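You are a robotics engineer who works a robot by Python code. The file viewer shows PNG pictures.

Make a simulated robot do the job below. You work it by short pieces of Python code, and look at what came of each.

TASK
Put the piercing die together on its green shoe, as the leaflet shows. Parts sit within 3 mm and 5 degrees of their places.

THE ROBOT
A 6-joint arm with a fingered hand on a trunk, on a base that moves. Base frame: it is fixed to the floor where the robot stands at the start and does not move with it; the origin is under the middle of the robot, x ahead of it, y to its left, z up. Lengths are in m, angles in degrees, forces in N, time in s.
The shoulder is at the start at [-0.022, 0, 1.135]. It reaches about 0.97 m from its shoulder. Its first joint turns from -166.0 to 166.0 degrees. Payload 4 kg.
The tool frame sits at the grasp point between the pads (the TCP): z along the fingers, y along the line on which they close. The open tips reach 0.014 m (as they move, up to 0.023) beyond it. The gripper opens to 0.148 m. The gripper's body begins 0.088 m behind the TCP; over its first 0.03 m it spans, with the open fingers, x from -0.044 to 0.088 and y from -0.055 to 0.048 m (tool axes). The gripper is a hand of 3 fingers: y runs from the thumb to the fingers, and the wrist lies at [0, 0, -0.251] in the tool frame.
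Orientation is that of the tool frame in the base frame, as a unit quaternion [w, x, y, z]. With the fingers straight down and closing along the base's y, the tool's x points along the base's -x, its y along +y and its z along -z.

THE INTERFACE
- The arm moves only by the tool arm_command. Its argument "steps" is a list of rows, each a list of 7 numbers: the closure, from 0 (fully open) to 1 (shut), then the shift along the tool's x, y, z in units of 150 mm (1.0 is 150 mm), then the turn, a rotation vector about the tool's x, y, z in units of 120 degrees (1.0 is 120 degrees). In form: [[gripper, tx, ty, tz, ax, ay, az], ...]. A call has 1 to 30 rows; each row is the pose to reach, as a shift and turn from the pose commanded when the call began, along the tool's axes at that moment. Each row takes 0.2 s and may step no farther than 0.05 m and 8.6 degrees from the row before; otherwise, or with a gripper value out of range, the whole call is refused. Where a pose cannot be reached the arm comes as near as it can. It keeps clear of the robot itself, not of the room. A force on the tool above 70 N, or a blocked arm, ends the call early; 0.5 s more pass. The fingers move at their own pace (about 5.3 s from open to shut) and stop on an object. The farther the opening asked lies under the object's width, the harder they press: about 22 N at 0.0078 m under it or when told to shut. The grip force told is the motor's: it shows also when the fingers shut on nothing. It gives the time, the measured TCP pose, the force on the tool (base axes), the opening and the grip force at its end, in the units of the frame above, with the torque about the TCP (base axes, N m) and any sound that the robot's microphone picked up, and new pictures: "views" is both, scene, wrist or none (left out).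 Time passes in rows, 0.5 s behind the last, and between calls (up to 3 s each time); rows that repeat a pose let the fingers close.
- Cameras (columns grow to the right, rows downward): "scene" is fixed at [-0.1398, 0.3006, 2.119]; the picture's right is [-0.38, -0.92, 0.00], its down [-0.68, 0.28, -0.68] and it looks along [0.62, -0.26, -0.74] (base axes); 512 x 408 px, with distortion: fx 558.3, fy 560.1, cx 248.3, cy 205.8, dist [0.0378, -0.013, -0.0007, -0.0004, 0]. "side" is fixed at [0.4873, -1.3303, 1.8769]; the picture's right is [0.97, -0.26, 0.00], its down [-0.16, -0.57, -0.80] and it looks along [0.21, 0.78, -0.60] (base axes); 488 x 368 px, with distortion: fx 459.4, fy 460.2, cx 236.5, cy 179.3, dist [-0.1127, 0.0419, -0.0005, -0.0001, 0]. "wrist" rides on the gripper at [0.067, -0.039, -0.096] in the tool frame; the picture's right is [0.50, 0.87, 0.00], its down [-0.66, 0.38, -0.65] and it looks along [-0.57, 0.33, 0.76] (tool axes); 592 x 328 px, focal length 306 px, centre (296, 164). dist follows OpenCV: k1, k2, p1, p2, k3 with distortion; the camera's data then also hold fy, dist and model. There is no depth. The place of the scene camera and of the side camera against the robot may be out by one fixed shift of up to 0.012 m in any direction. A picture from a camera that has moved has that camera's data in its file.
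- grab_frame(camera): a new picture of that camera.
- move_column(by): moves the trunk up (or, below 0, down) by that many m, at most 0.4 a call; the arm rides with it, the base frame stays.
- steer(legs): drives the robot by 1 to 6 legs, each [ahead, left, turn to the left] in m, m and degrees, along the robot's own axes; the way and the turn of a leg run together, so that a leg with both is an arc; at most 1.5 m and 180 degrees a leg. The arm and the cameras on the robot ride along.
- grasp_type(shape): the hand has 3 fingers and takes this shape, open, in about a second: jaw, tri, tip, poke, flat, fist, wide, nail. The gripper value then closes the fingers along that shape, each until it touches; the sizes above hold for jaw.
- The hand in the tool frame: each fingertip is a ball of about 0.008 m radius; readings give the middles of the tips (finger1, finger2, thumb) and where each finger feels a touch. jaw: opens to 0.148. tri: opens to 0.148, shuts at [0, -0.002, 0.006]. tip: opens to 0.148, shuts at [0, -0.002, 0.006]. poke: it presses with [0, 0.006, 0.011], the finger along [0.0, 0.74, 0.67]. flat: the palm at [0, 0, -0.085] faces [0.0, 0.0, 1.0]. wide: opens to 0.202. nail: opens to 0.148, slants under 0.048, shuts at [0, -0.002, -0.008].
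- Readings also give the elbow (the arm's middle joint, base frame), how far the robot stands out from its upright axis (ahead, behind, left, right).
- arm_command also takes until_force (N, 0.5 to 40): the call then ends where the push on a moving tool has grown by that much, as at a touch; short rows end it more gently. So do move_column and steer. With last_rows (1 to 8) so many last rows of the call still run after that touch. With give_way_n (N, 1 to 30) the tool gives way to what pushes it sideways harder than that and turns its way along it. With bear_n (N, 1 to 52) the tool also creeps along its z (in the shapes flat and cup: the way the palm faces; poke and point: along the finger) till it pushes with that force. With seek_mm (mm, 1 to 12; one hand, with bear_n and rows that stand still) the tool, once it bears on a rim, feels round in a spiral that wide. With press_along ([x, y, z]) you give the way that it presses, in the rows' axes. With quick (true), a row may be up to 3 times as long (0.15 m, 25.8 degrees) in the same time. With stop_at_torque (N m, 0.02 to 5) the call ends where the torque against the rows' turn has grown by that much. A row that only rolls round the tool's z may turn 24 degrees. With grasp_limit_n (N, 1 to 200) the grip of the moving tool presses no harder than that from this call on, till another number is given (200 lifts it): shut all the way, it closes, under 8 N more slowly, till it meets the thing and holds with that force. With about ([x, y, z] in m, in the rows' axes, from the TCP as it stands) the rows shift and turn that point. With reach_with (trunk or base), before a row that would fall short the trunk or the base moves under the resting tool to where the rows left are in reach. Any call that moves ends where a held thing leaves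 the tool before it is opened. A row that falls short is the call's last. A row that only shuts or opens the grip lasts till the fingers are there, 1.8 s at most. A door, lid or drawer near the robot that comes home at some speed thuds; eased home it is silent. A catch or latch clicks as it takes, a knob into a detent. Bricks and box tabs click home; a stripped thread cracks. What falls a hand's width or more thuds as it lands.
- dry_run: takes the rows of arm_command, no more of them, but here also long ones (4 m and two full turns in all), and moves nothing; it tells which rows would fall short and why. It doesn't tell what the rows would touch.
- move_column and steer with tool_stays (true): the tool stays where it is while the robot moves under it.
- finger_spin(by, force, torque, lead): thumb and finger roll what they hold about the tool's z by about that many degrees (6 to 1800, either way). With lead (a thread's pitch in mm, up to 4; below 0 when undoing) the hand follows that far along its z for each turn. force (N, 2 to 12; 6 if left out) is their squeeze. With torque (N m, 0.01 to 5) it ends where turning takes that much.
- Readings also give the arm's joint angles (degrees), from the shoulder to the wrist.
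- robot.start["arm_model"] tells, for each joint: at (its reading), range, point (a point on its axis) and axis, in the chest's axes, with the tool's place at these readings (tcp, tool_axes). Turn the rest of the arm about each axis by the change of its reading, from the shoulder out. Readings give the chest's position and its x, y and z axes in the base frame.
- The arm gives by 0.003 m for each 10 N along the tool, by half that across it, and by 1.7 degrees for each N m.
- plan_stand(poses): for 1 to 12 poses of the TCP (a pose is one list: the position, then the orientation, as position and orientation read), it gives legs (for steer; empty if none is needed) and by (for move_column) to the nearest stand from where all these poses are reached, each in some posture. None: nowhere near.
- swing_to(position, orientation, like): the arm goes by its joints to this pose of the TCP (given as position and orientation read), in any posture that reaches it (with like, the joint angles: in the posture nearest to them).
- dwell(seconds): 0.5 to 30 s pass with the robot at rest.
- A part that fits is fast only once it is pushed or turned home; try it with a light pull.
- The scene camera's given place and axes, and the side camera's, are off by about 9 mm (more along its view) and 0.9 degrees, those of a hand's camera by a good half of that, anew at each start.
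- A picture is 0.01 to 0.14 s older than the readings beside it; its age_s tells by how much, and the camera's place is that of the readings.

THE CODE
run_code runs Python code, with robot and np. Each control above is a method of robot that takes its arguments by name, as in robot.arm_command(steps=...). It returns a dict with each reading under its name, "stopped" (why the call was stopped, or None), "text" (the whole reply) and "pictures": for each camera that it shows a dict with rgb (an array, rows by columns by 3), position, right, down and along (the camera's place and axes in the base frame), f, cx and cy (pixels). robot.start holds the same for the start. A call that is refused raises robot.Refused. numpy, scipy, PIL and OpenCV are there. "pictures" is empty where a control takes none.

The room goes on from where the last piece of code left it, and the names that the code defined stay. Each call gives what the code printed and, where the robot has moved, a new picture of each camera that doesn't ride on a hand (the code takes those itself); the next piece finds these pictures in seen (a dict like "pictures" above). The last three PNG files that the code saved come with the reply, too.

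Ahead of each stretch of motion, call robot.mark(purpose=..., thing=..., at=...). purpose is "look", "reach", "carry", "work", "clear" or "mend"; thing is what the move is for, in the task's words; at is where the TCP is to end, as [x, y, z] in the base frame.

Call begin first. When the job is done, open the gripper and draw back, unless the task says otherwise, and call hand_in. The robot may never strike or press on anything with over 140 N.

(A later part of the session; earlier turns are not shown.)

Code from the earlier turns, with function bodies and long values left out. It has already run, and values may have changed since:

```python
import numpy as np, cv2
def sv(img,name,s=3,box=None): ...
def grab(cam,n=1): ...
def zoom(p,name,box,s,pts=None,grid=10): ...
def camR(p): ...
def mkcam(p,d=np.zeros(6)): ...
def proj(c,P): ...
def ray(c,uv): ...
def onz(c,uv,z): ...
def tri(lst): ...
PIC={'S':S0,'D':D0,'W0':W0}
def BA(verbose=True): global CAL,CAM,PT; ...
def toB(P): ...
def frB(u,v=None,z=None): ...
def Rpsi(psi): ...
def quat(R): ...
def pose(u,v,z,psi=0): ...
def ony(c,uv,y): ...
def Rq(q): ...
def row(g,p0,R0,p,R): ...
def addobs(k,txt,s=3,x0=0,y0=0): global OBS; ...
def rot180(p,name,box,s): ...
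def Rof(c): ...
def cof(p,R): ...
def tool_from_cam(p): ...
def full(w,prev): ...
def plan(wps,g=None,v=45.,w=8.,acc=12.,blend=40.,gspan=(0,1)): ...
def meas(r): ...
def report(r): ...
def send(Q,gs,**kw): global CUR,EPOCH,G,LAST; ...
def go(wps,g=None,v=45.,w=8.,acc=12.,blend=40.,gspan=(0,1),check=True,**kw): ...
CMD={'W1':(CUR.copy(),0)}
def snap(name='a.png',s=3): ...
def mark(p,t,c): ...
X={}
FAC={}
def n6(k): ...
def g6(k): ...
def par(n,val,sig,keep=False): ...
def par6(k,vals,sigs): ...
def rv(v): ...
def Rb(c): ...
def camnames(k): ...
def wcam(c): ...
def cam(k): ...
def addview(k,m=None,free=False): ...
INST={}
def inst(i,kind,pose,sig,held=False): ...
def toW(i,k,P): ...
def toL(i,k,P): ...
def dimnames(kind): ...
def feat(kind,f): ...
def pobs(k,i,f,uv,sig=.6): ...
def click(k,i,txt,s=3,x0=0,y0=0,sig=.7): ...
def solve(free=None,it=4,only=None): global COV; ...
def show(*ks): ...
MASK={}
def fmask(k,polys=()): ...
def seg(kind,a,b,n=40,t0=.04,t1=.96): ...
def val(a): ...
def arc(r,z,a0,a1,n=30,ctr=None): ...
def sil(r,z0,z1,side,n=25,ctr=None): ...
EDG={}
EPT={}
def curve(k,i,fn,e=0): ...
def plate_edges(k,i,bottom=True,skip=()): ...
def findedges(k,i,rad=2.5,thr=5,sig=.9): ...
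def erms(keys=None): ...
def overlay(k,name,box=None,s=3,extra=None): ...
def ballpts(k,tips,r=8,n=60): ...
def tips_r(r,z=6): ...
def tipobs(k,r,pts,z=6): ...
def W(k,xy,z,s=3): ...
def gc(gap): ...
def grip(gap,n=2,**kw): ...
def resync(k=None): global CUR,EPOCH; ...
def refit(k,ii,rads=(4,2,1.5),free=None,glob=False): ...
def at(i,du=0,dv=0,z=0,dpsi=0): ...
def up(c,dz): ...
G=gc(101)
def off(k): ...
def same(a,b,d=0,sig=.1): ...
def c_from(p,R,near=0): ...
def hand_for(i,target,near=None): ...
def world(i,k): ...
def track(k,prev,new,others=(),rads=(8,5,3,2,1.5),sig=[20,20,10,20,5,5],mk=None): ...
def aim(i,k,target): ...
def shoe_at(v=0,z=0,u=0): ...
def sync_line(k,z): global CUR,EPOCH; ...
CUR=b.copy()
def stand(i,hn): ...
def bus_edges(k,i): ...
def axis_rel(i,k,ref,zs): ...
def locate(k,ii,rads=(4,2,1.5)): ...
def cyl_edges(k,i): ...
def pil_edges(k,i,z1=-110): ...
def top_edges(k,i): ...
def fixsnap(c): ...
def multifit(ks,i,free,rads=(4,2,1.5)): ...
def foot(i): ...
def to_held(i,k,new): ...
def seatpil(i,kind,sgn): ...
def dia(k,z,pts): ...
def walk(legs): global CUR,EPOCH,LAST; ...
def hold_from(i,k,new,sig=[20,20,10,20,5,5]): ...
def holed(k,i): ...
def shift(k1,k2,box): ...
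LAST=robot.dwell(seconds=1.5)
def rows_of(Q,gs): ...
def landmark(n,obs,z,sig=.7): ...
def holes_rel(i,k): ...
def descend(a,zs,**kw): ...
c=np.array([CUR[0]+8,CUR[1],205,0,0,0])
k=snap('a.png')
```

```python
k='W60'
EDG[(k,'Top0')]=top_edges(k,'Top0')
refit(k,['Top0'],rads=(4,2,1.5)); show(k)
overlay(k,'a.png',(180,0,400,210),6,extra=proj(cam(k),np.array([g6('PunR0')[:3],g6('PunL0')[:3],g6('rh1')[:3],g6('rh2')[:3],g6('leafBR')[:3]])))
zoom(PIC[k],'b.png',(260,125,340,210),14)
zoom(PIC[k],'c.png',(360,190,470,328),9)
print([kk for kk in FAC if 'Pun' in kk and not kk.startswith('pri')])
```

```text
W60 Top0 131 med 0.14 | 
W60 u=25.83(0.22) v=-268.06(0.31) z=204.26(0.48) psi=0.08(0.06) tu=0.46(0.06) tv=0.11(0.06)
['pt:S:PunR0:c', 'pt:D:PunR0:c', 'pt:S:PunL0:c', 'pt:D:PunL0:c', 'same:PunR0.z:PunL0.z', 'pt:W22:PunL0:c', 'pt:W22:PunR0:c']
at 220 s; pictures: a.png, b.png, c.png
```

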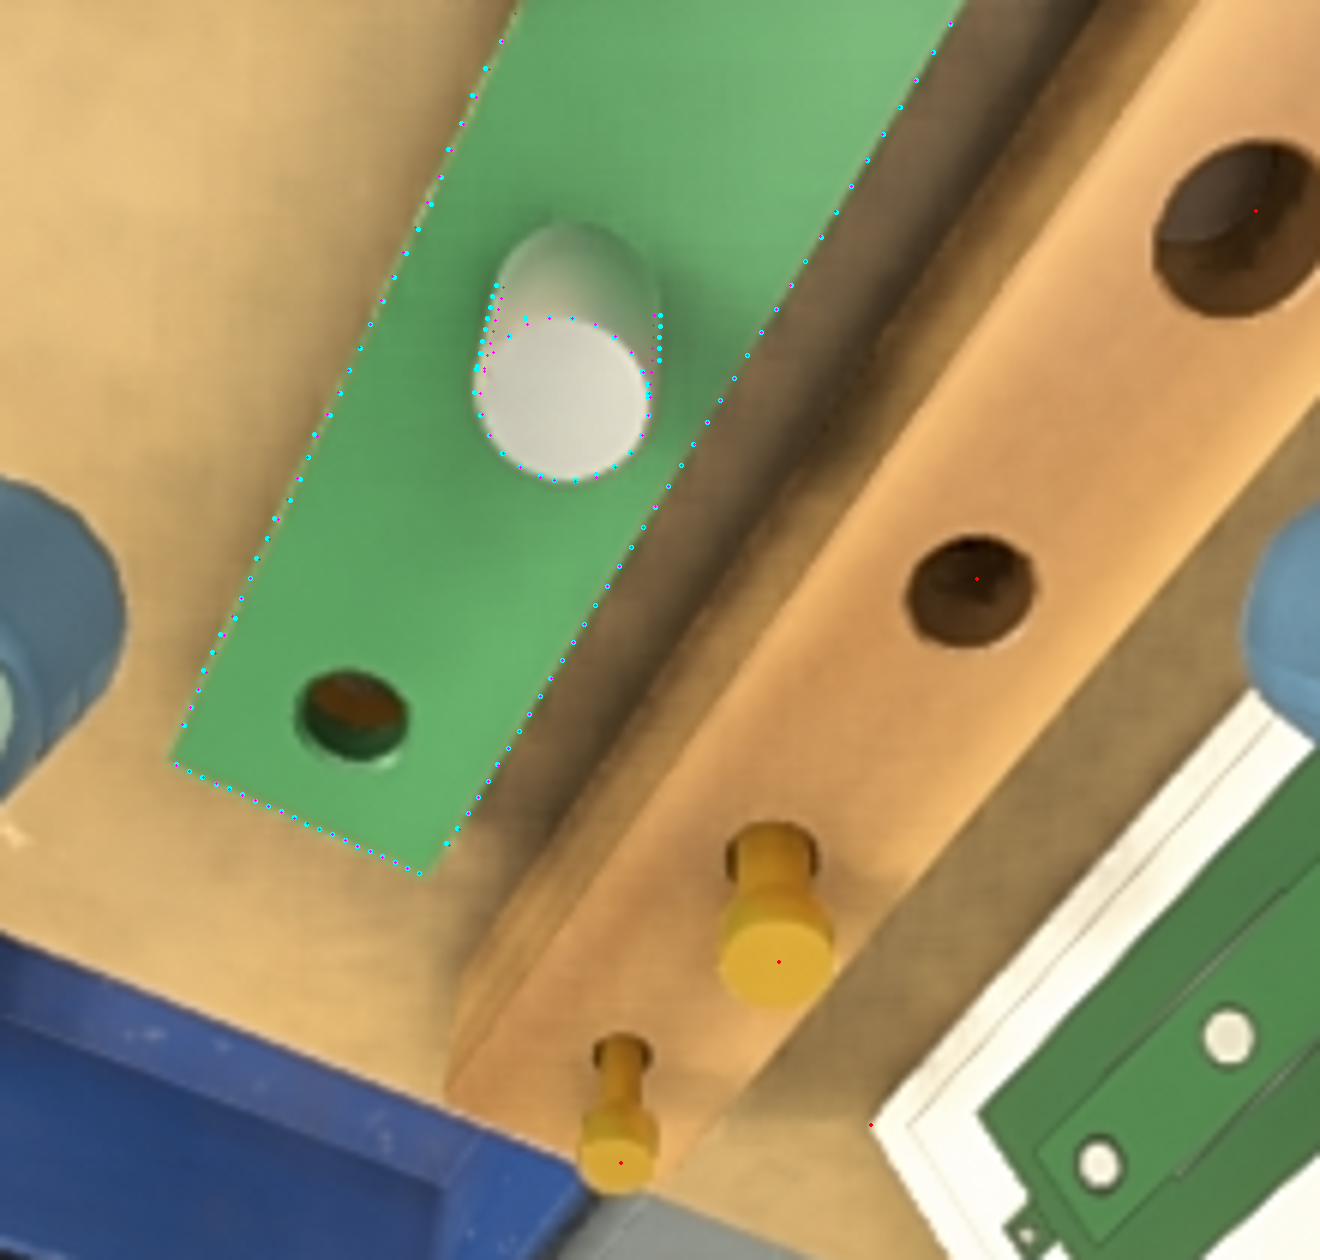

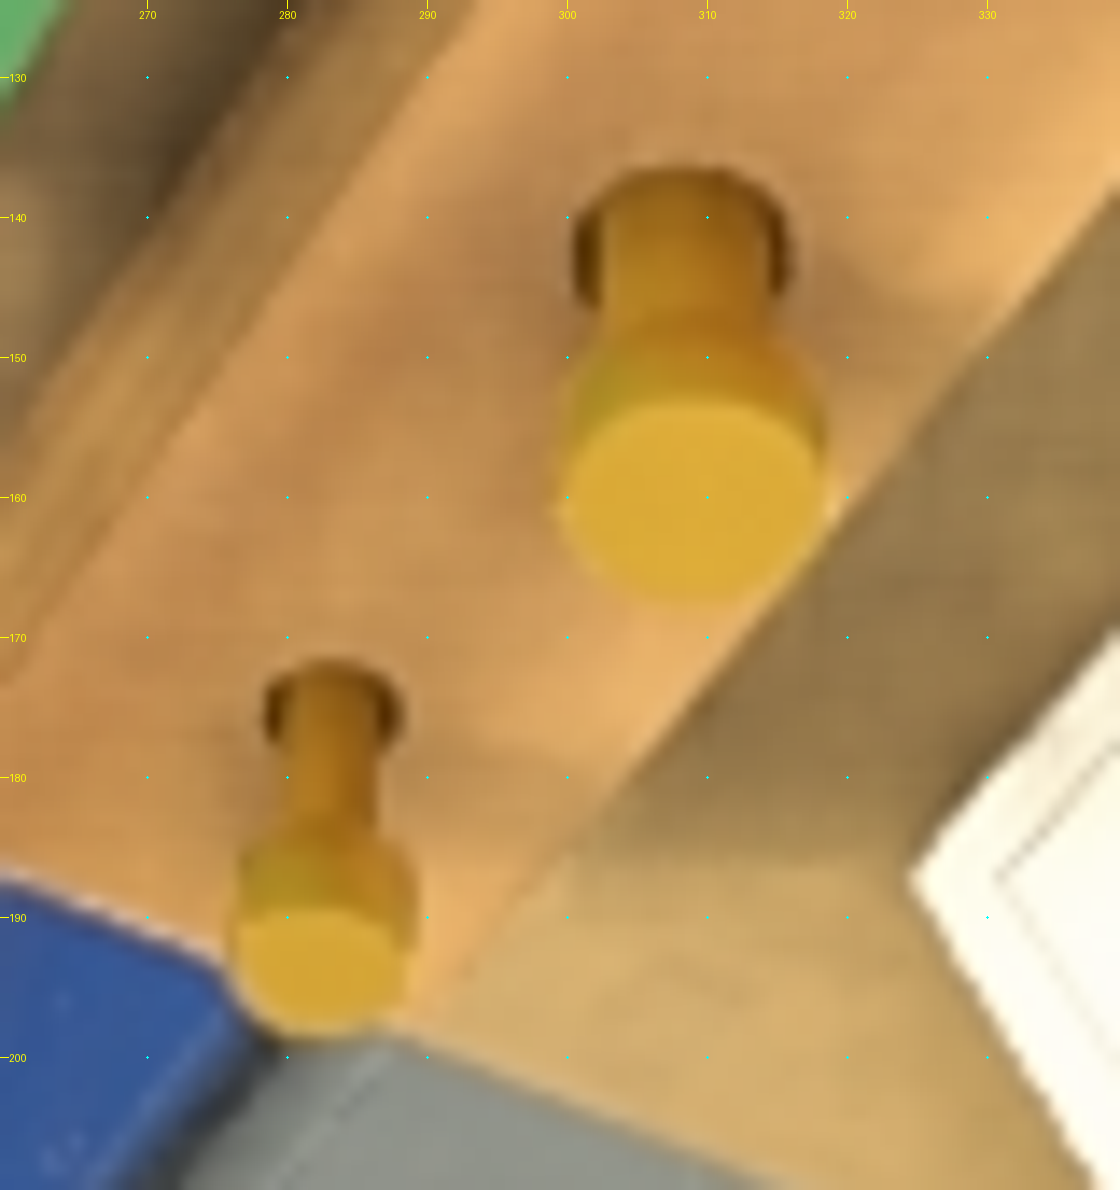

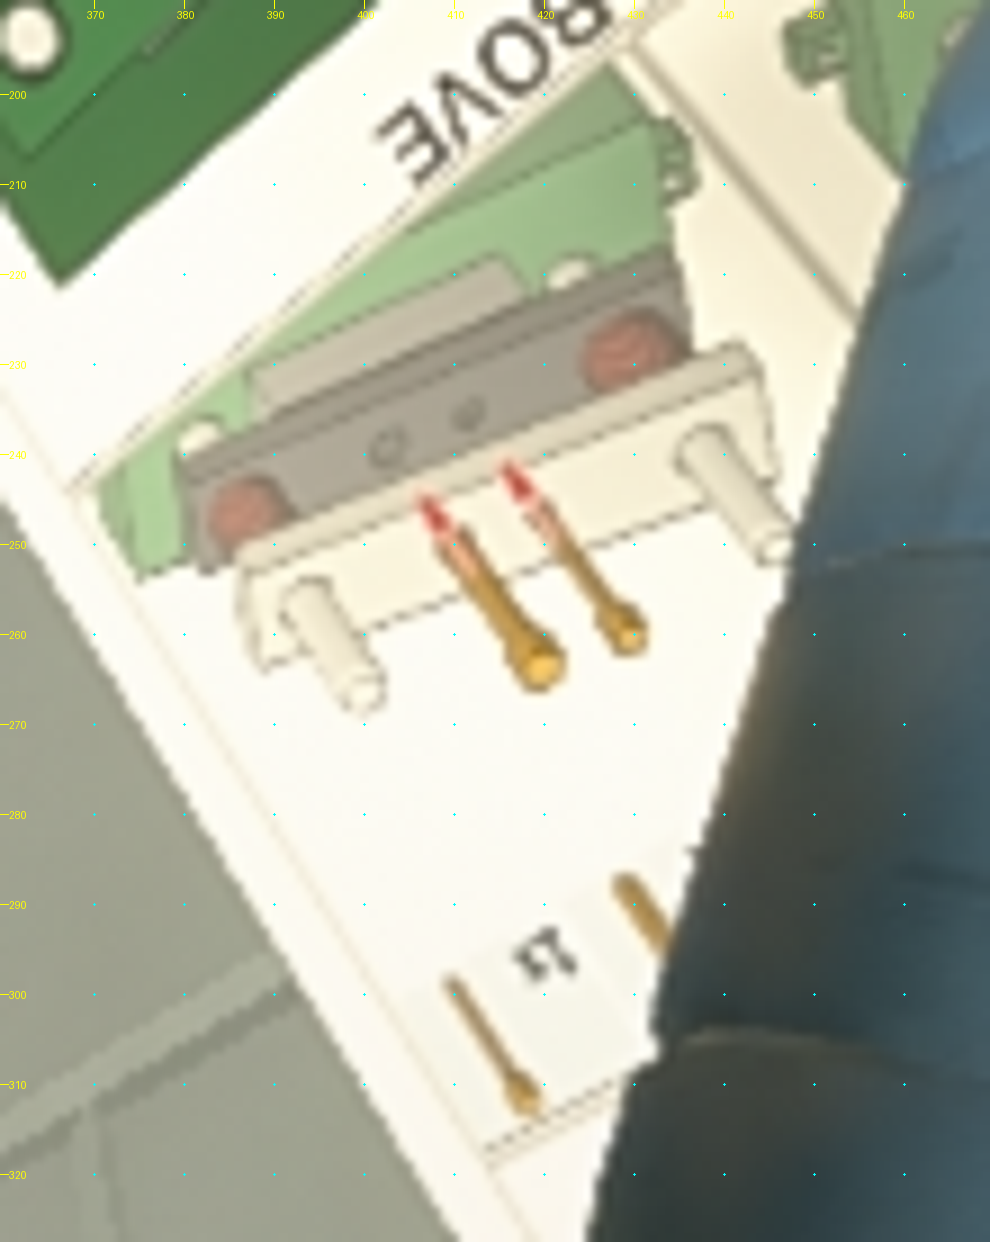

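```python
for kd,R,r in(('punL',6.9,3.7),('punR',9.2,6.1)):
    par(kd+'.R',R,.6); par(kd+'.r',r,.5); par(kd+'.h',10,1); par(kd+'.H',64,4)
def pun_edges(k,i,z1=-26,tip=False):
    kd=INST[i][0]; h=lambda:-X[kd+'.h']
    L=[arc(kd+'.R',0,-180,172,36),sil(kd+'.R',-1,-9,1,6),sil(kd+'.R',-1,-9,-1,6),sil(kd+'.r',-19,z1,1,int(max(6,(-19-z1)/2))),sil(kd+'.r',-19,z1,-1,int(max(6,(-19-z1)/2)))]
    if tip: L.append(arc(kd+'.r',lambda:-X[kd+'.H'],-60,60,8))
    return L
p=g6('PunL0'); c=np.array([p[0],p[1],102,0,0,0]); mark('reach','small punch',np.r_[p[:2],75.5])
go([up(c,45)+np.array([-8,16,0,0,0,0]),c],g=gc(40),gspan=(0,.3),v=35,acc=9)
k=snap('a.png'); addview(k,meas(LAST))
```

```text
rows 9
t 222.7 stop: None | cmd [  91.66 -406.22  102.      0.      0.      0.  ] meas [  92.19 -407.27  101.8     0.05    0.44    0.18]
  F(uvz) [0.3 0.1 1.6] T [ 0.02 -0.04 -0.02] gap 0.0388 grip 0.0 tips [[24.0, 13.4, 5.4], [-24.0, 14.8, 6.2], [0.1, -26.9, 6.0]]
  q [39.0, 45.3, 0.0, 70.4, 5.5, 59.3, -41.5] {"joints allow a turn about the tool's z of": [210.0, -130.0]}
W61 tool from cam [  91.99 -404.33  100.37    0.09    0.48    0.1 ]
at 223 s; pictures: scene, side, a.png
```

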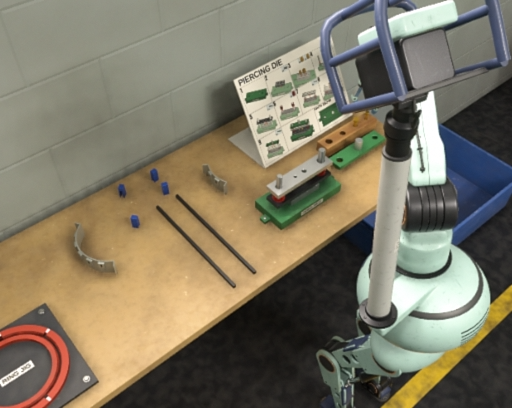

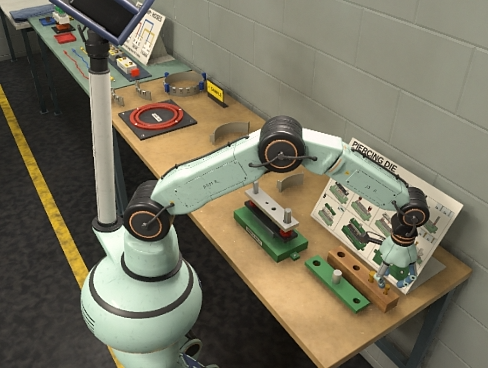

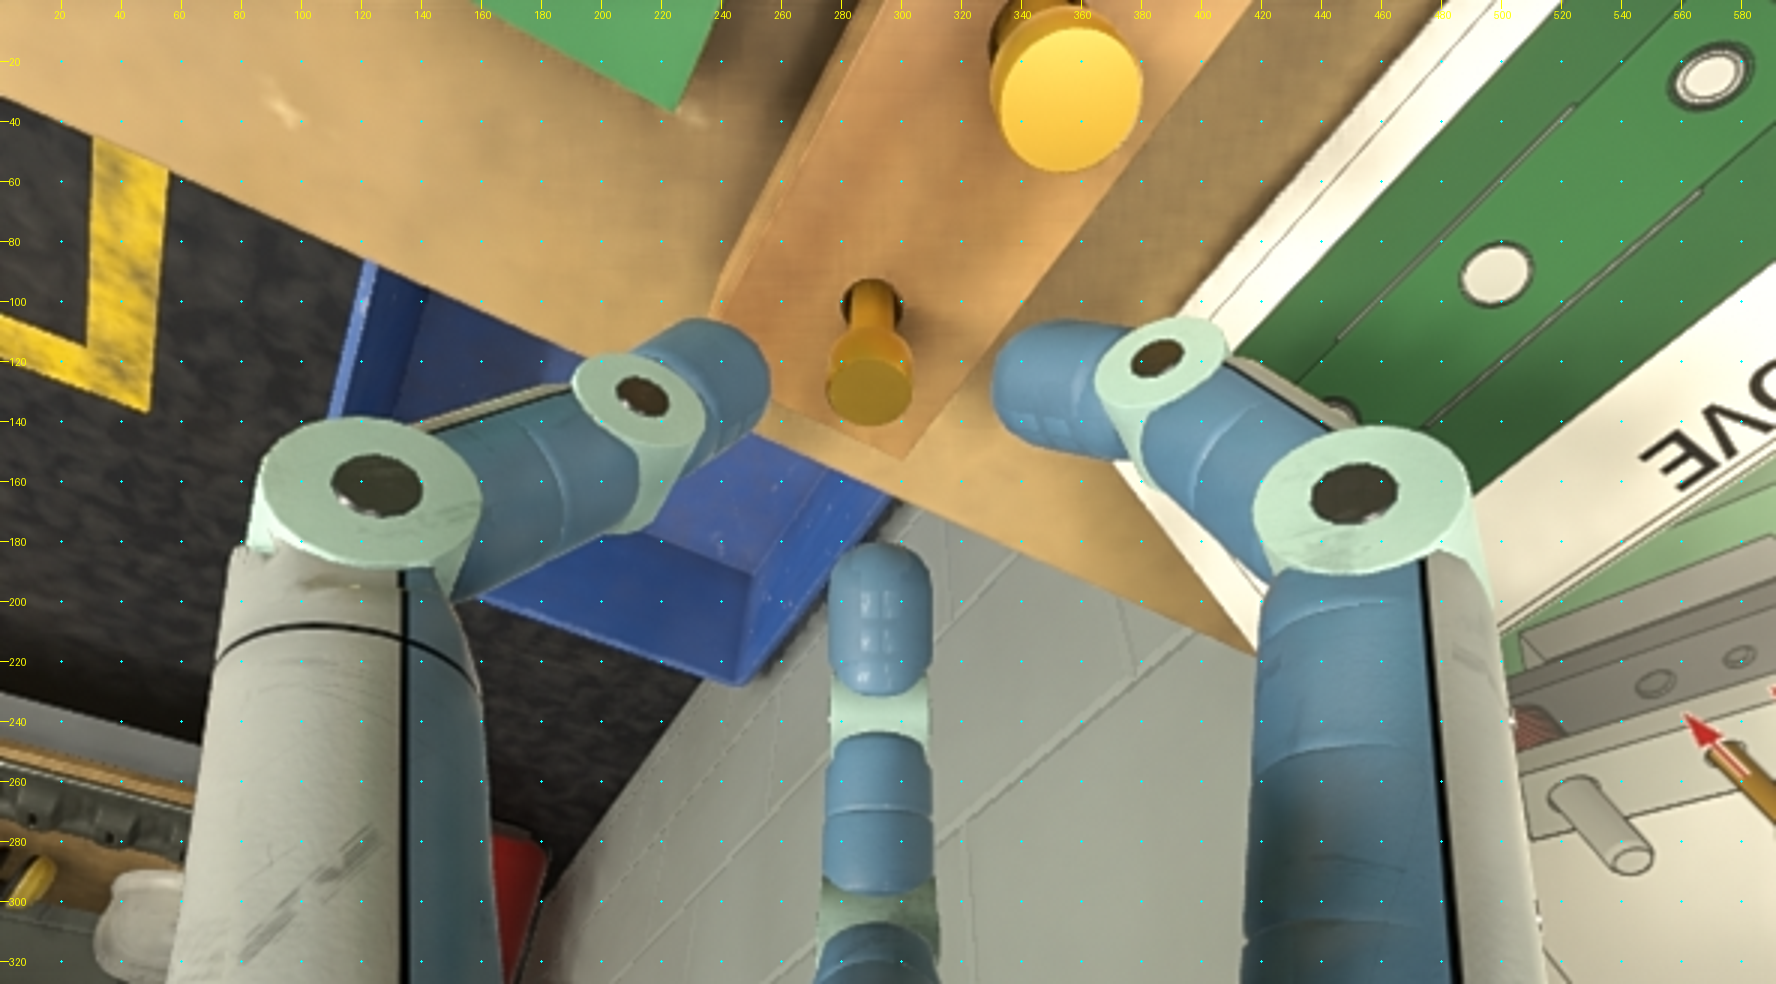

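```python
k='W61'
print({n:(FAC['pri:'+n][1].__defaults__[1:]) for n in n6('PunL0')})
for kk in('W60','W61'):
    for i in('PunL0','PunR0'):
        EDG[(kk,i)]=pun_edges(kk,i)
EDG[('W61','PunR0')]=[arc('punR.R',0,-180,172,50),arc('punR.R',lambda:-X['punR.h'],-60,60,16)]
EDG[('W61','PunL0')]+=[arc('punL.R',lambda:-X['punL.h'],-70,70,12)]
EDG[(k,'Top0')]=plate_edges(k,'Top0')
fr=n6('W60')+n6('W61')+n6('PunL0')[:3]+n6('PunR0')[:3]+[kd+'.'+a for kd in('punL','punR') for a in 'Rrh']
for rad in(5,3,2,1.5):
    for kk in('W60','W61'):
        for i in('PunL0','PunR0','Top0'): findedges(kk,i,rad=rad if kk=='W61' else 1.5,thr=3)
    solve(free=fr,it=3)
erms([(kk,i) for kk in('W60','W61') for i in('PunL0','PunR0','Top0')]); show('W60','W61','PunL0','PunR0','punL','punR')
overlay(k,'a.png',(200,0,400,160),7)
print([ (i,g6(i).round(2)) for i,v in INST.items() if v[1] and v[0][:3] in('bus','pil','spr')])
```

```text
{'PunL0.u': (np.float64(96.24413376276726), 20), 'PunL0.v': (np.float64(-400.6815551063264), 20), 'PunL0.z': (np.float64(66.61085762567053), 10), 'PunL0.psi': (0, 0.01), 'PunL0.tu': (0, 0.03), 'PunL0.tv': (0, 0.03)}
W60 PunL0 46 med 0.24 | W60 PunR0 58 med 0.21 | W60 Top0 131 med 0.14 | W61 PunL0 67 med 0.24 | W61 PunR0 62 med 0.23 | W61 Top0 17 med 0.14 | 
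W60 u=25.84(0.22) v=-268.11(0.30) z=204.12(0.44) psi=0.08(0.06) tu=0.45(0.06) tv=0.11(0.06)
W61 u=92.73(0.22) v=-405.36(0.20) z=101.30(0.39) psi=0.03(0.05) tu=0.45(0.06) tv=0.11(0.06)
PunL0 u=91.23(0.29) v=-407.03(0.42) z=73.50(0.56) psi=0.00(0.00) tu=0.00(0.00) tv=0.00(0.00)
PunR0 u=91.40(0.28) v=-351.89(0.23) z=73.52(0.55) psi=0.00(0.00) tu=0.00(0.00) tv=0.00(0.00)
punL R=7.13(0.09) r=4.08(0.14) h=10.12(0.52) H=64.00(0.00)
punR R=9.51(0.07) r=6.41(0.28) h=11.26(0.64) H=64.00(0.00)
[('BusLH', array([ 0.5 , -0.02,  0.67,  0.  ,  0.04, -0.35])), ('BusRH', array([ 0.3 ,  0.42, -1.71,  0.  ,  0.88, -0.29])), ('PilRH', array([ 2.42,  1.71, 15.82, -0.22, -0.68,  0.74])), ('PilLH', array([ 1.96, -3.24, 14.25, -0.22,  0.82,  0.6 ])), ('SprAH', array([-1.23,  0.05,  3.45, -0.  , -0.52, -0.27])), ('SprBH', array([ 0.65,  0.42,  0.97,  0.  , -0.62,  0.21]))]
at 223 s; pictures: a.png
```

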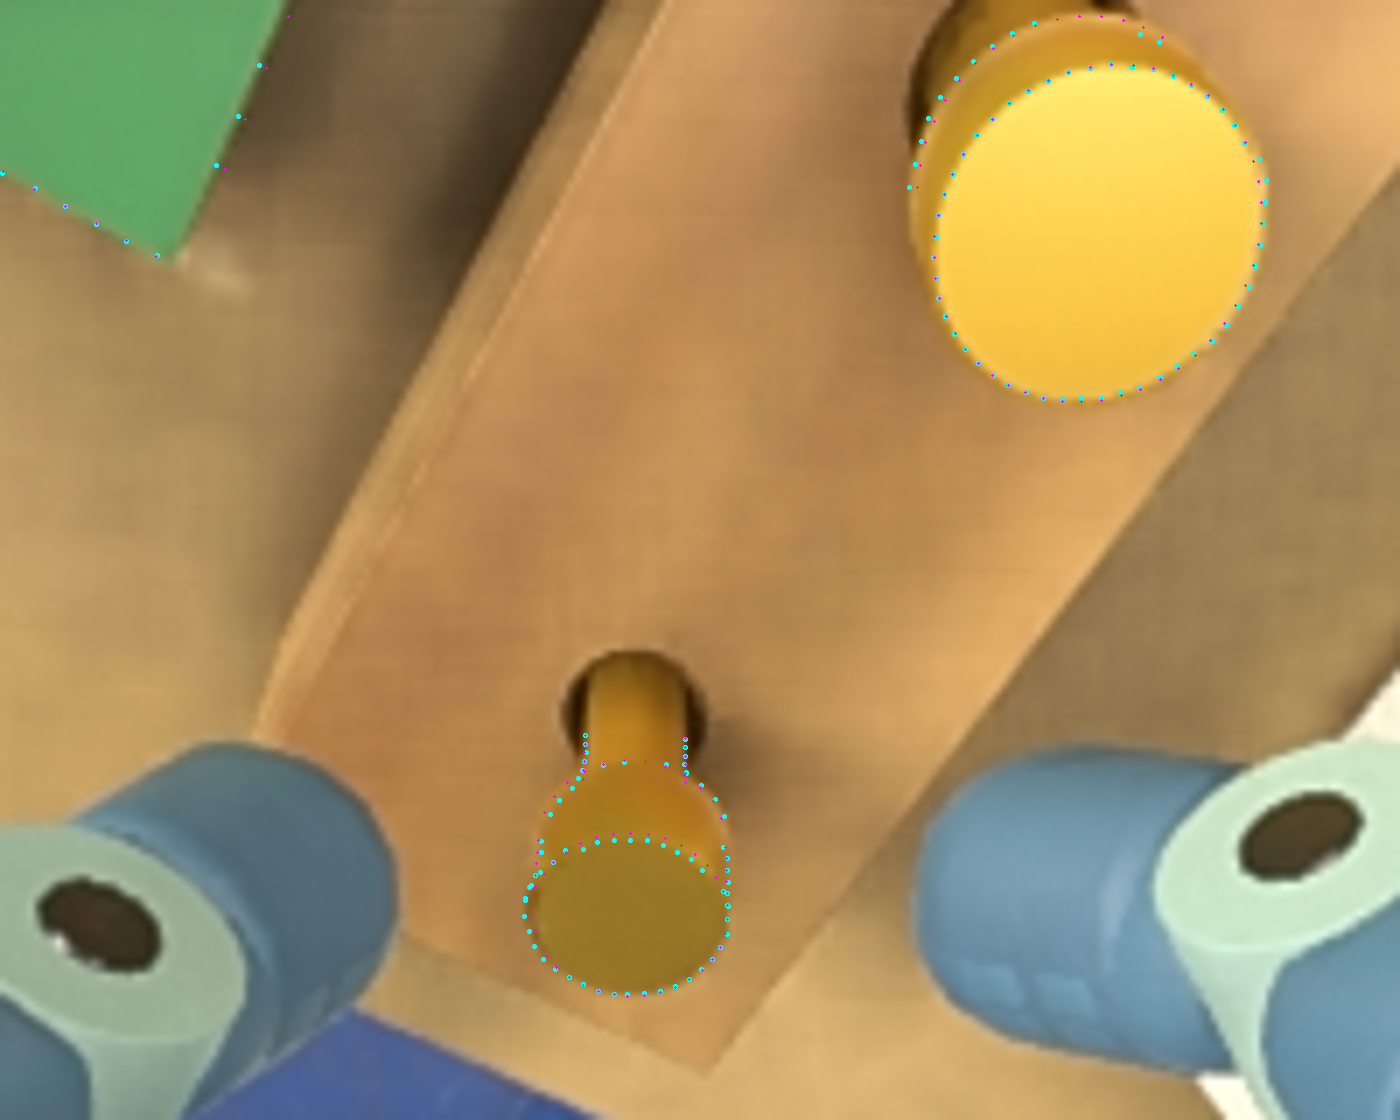

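```python
p=g6('PunL0'); tgt=np.array([p[0]-.4,p[1]-.2,p[2]+2.6,0,0,0]); c=tgt-(g6('W61')-CMD['W61'][0]); print(c)
go([c],g=gc(27),v=12,acc=4,grasp_limit_n=9)
grip(0,n=1,grasp_limit_n=9)
k=snap('a.png'); addview(k,meas(LAST)); print([l for l in LAST['text'].split('\n') if l.startswith('touch')])
```

```text
[  89.7568 -408.0948   76.8003   -0.0344   -0.4506   -0.1076]
rows 5
t 224.0 stop: None | cmd [  89.76 -408.09   76.8    -0.03   -0.45   -0.11] meas [  91.17 -408.53   74.8     0.21   -0.16    0.02]
  F(uvz) [ 0.4 -0.  -0.1] T [ 0.03  0.02 -0.02] gap 0.0258 grip 0.1 tips [[18.6, 10.6, 5.3], [-18.8, 11.0, 6.8], [0.5, -20.9, 5.9]]
  q [38.9, 46.8, 0.0, 72.0, 5.1, 55.7, -41.4] {"joints allow a turn about the tool's z of": [210.0, -130.0]}
t 225.3 stop: None | cmd [  89.76 -408.09   76.8    -0.03   -0.45   -0.11] meas [  90.98 -408.47   74.8     0.21   -0.07    0.09]
  F(uvz) [-0.4 -0.3  0.9] T [ 0.01 -0.01  0.  ] gap 0.0113 grip 8.8 tips [[11.2, 7.4, 5.8], [-11.2, 6.0, 4.6], [0.6, -13.4, 5.1]]
  q [38.9, 46.8, 0.0, 72.0, 5.1, 55.7, -41.4] {'mean force': [0.08, 0.12, 0.28], 'touch': [[0.0073, 0.0027, 0.0058], [-0.0064, 0.0037, 0.0055], [-0.0006, -0.0077, 0.0053]], "joints allow a turn about the tool's z of": [210.0, -130.0]}
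W62 tool from cam [  88.76 -406.66   73.59    0.15   -0.23    0.11]
['touch: [[0.0073, 0.0027, 0.0058], [-0.0064, 0.0037, 0.0055], [-0.0006, -0.0077, 0.0053]]']
at 225 s; pictures: scene, side, a.png
```

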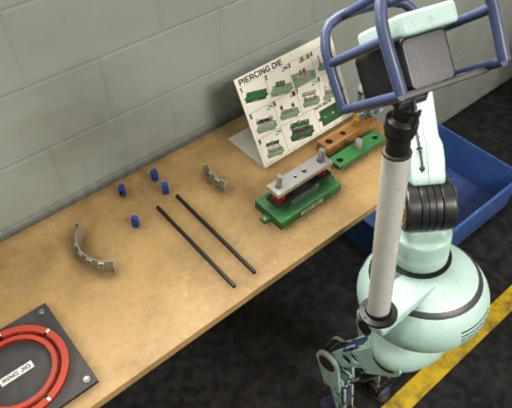

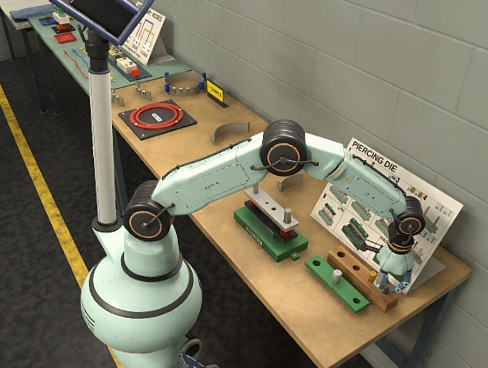

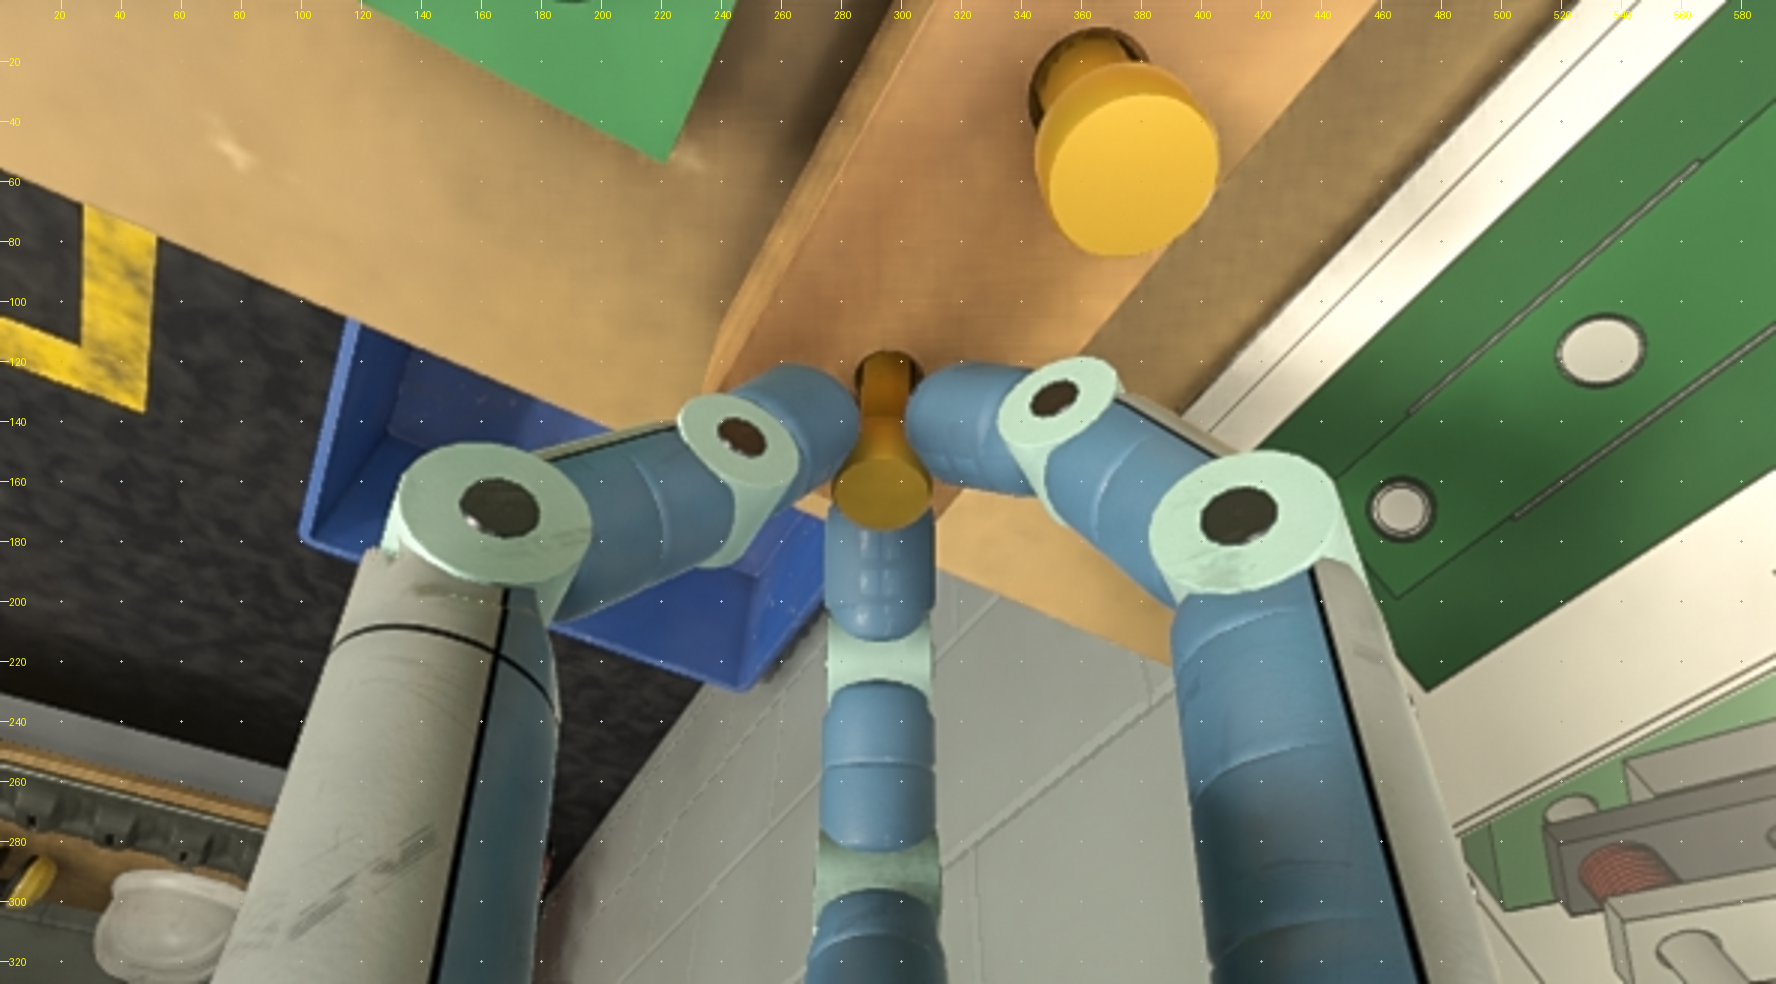

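```python
k='W62'
EDG[(k,'PunR0')]=EDG[('W61','PunR0')]; EDG[(k,'Top0')]=plate_edges(k,'Top0')
refit(k,['PunR0','Top0'],rads=(5,3,2,1.5)); show(k)
hold_from('PunL0',k,'PunLH',sig=[5,5,5,.01,2,2]); EDG[(k,'PunLH')]=pun_edges(k,'PunLH')
show('PunLH'); refit(k,['PunLH'],rads=(3,2,1.5),free=n6('PunLH')); show('PunLH')
assert -5<X['PunLH.z']<3
h=toW('HolS',k,[feat('hol','hL')])[0]; print(h)
c=np.r_[h[:2],197,CUR[3:]]; mark('carry','small punch',np.r_[h[:2],134])
a=CUR.copy()
Q1=np.array([up(a,z) for z in(3,9,18,30,45,63)])
CUR_=CUR; CUR=Q1[-1].copy()
Q2,_=plan([up(CUR,45),np.r_[62,-130,207,a[3:]],np.r_[45,-20,207,a[3:]],c],v=42,acc=14,blend=50); CUR=CUR_
Q=np.vstack([Q1,Q2]); print(Q[:,:3].round(0))
print(robot.dry_run(steps=rows_of(Q,np.full(len(Q),G)))['text'])
```

```text
W62 PunR0 66 med 0.24 | W62 Top0 23 med 0.11 | 
W62 u=90.16(0.14) v=-406.92(0.09) z=74.70(0.28) psi=0.16(0.05) tu=-0.18(0.06) tv=0.07(0.06)
PunLH u=1.07(0.00) v=-0.11(0.00) z=-1.20(0.00) psi=-0.16(0.00) tu=0.18(0.00) tv=-0.07(0.00)
W62 PunLH 26 med 0.42 | 
PunLH u=-0.82(0.83) v=1.70(1.41) z=2.61(2.09) psi=-0.16(0.01) tu=0.51(1.78) tv=-0.58(1.07)
[ -9.0548  22.5342 114.6566]
[[  90. -408.   80.]
 [  90. -408.   86.]
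 [  90. -408.   95.]
 [  90. -408.  107.]
 [  90. -408.  122.]
 [  90. -408.  140.]
 [  90. -408.  149.]
 [  90. -406.  171.]
 [  86. -375.  187.]
 [  83. -336.  191.]
 [  79. -296.  194.]
 [  75. -257.  197.]
 [  71. -218.  200.]
 [  67. -179.  203.]
 [  62. -139.  206.]
 [  57. -100.  207.]
 [  51.  -61.  207.]
 [  38.  -24.  205.]
 [  16.    3.  202.]
 [  -2.   17.  198.]
 [  -9.   23.  197.]]
every row is in reach
fingertips at the last pose, as now bent (base frame): [[0.878, -0.249, 1.037], [0.884, -0.27, 1.038], [0.862, -0.266, 1.037]]
at 225 s; pictures: scene, side
```

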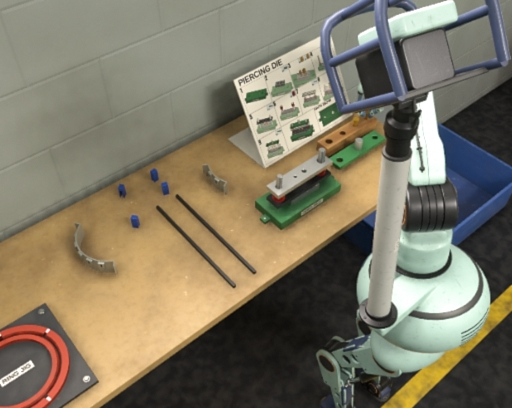

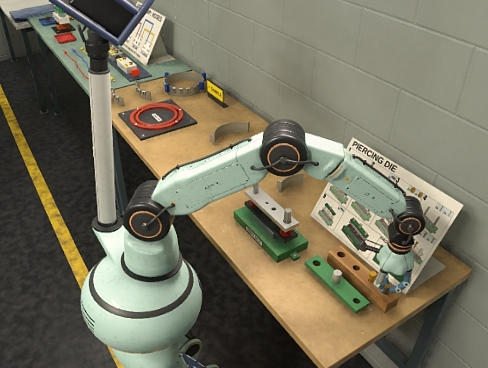

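```python
go([up(a,112),np.r_[62,-130,207,a[3:]],np.r_[45,-20,207,a[3:]],c],v=42,acc=6,blend=50)
k=snap('a.png'); addview(k,meas(LAST),free=True)
```

```text
rows 20
t 229.8 stop: None | cmd [ -9.05  22.53 197.    -0.03  -0.45  -0.11] meas [ -8.49  23.98 198.8    0.21   0.07  -0.09]
  F(uvz) [-0.7 -0.6 -0.3] T [ 0.02 -0.03 -0.03] gap 0.0112 grip 8.8 tips [[11.4, 5.3, 5.6], [-11.2, 6.0, 6.1], [0.6, -13.4, 5.1]]
  q [-6.2, 4.3, 0.0, 120.3, -0.9, 48.3, 6.9] {'touch': [[0.0064, 0.0026, 0.0062], [-0.0059, 0.0034, 0.0062], [0.0002, -0.0072, 0.0053]], "joints allow a turn about the tool's z of": [160.0, -180.0]}
W63 tool from cam [ -9.79  23.68 198.71   0.03   0.06  -0.12]
at 230 s; pictures: scene, side, a.png
```

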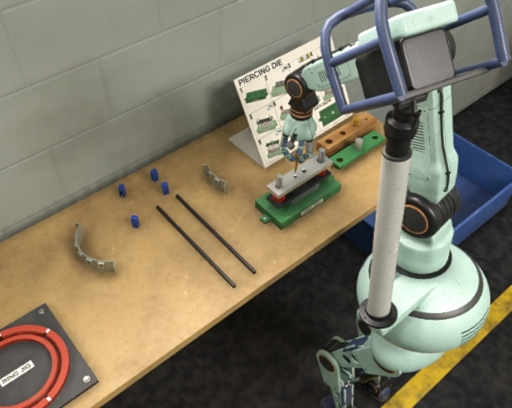

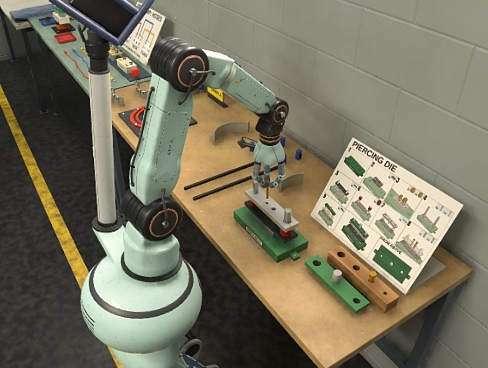

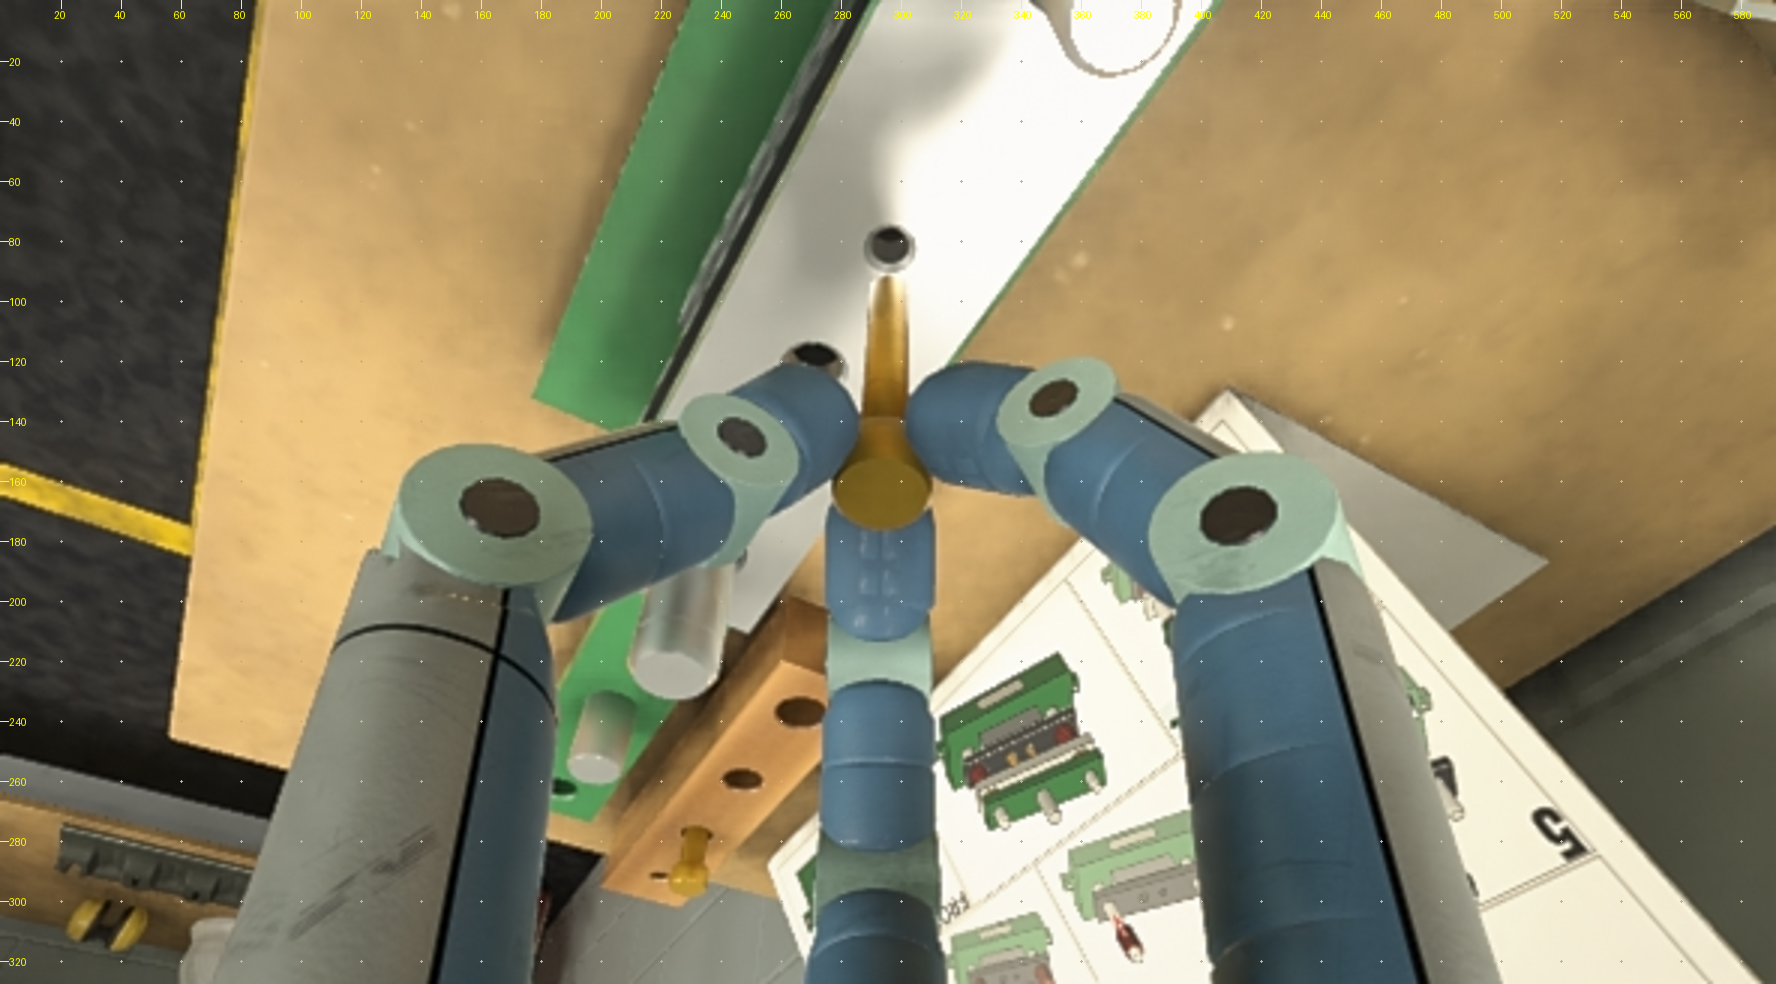

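```python
k='W63'
EDG[(k,'HolS')]=plate_edges(k,'HolS')+[arc('hol.r'+f,0,-180,165,24,ctr=lambda f=f:feat('hol',f)) for f in('hL','hR')]
EDG[(k,'Shoe')]=plate_edges(k,'Shoe',skip=('F',)); EDG[(k,'PilRS')]=pil_edges(k,'PilRS',-35)
refit(k,['HolS','Shoe','PilRS'],rads=(2.5,1.5,1.2)); show(k)
inst('PunLH1','punL',[.7,0,-1.2,0,.18,-.07],[1,1,.7,.01,.7,.7],held=True); par('punL.H',67,4)
EDG[(k,'PunLH1')]=pun_edges(k,'PunLH1',z1=-58,tip=True)
MASK0=MASK[k].copy(); MASK[k][80:180,275:312]=False
refit(k,['PunLH1'],rads=(3,2,1.5),free=n6('PunLH1')+['punL.H']); show('PunLH1','punL')
overlay(k,'a.png',(240,60,350,185),10)
print(axis_rel('PunLH1',k,'HolS',[0,-X['punL.H']])-feat('hol','hL'))
```

```text
W63 HolS 57 med 0.24 | W63 Shoe 35 med 0.16 | W63 PilRS 72 med 0.19 | 
W63 u=-9.40(0.13) v=24.02(0.28) z=198.29(0.30) psi=0.15(0.05) tu=0.07(0.06) tv=-0.10(0.05)
W63 PunLH1 84 med 0.29 | 
PunLH1 u=0.65(0.25) v=-0.81(0.42) z=-1.32(0.53) psi=-0.00(0.01) tu=0.43(0.52) tv=-0.49(0.34)
punL R=7.13(0.00) r=4.08(0.00) h=10.12(0.00) H=67.47(1.59)
[[ 0.225   0.6188 82.3119]
 [ 0.9948  1.2564 14.8489]]
at 230 s; pictures: a.png
```

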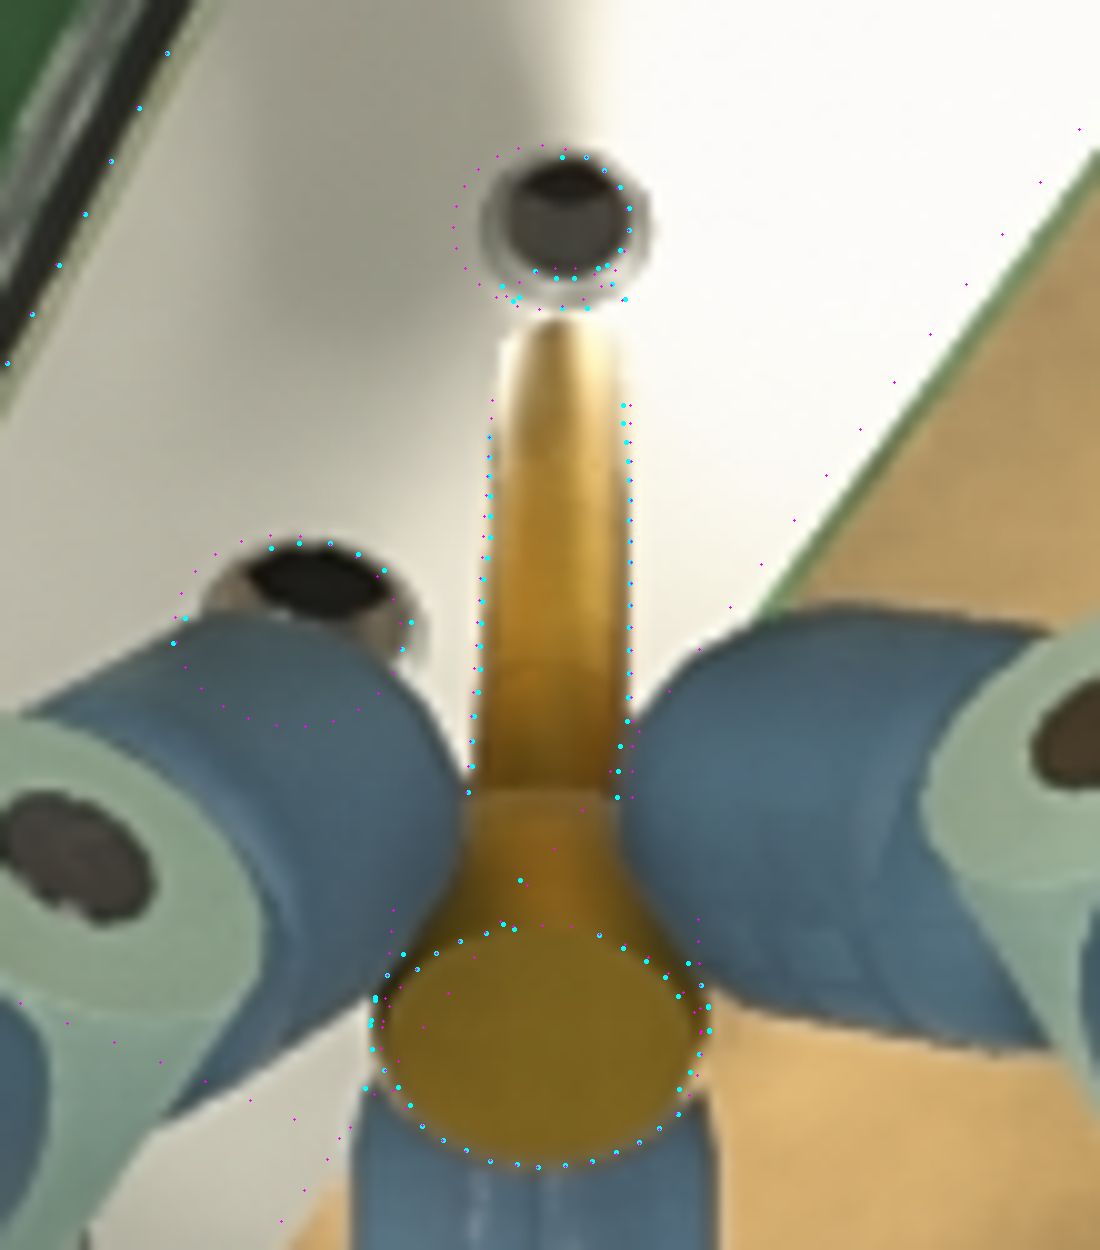

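```python
k='W63'
inst('HolS1','hol',g6('HolS')+np.array([1.6,0,0,0,0,0]),[1.2,.8,.4,.3,.2,.2]); del FAC['ed:W63:HolS']; EDG[(k,'HolS1')]=EDG.pop((k,'HolS')); EPT.pop((k,'HolS'))
refit(k,['Shoe','PilRS'],rads=(2.5,1.5)); show(k)
refit(k,['HolS1','Shoe','PilRS'],rads=(1.5,1.,1.),free=n6('HolS1')); show(k,'HolS1','PilRS','PilLS')
EDG[(k,'PunLH1')]=[arc('punL.R',0,80,280,20),sil('punL.r',-22,-50,1,16),sil('punL.r',-22,-50,-1,16)]
refit(k,['PunLH1'],rads=(1.5,1.5),free=n6('PunLH1')); show('PunLH1')
ax=toW('PunLH1',k,[[0,0,-z] for z in(55,60,65,70,75,80)])
overlay(k,'a.png',(170,0,410,240),5,extra=proj(cam(k),ax))
print(axis_rel('PunLH1',k,'HolS1',[0,-66])-feat('hol','hL'))
kd=fixsnap('D'); pts=np.vstack([toW('PunLH1',k,[[0,0,-z] for z in(0,20,40,66)]),toW('HolS1',k,[feat('hol',f) for f in('hL','hR','LF','LN','RF','RN')])])
zoom(PIC[kd],'b.png',(240,160,305,235),16,pts=proj(cam(kd),pts))
ks=fixsnap('S'); zoom(PIC[ks],'c.png',(262,135,335,200),16,pts=proj(cam(ks),pts))
```

```text
W63 Shoe 35 med 0.18 | W63 PilRS 72 med 0.23 | 
W63 u=-9.22(0.18) v=24.08(0.41) z=198.35(0.36) psi=0.12(0.06) tu=0.07(0.06) tv=-0.10(0.06)
W63 HolS1 97 med 0.18 | W63 Shoe 35 med 0.16 | W63 PilRS 73 med 0.19 | 
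W63 u=-9.20(0.17) v=23.89(0.36) z=198.15(0.31) psi=0.12(0.06) tu=0.06(0.06) tv=-0.09(0.06)
HolS1 u=-7.24(0.17) v=2.56(0.34) z=114.78(0.33) psi=0.08(0.12) tu=0.00(0.16) tv=0.02(0.20)
PilRS u=-7.28(0.00) v=-82.48(0.00) z=158.77(0.00) psi=-0.03(0.00) tu=0.30(0.00) tv=0.43(0.00)
PilLS u=-7.25(0.00) v=86.85(0.00) z=158.72(0.00) psi=-0.03(0.00) tu=0.60(0.00) tv=0.38(0.00)
W63 PunLH1 52 med 0.26 | 
PunLH1 u=0.60(0.31) v=-0.66(0.49) z=-1.26(0.56) psi=-0.00(0.01) tu=0.21(0.61) tv=-0.59(0.42)
[[-1.3591  0.4264 82.1001]
 [-0.5478  0.7432 16.1058]]
at 230 s; pictures: a.png, b.png, c.png
```

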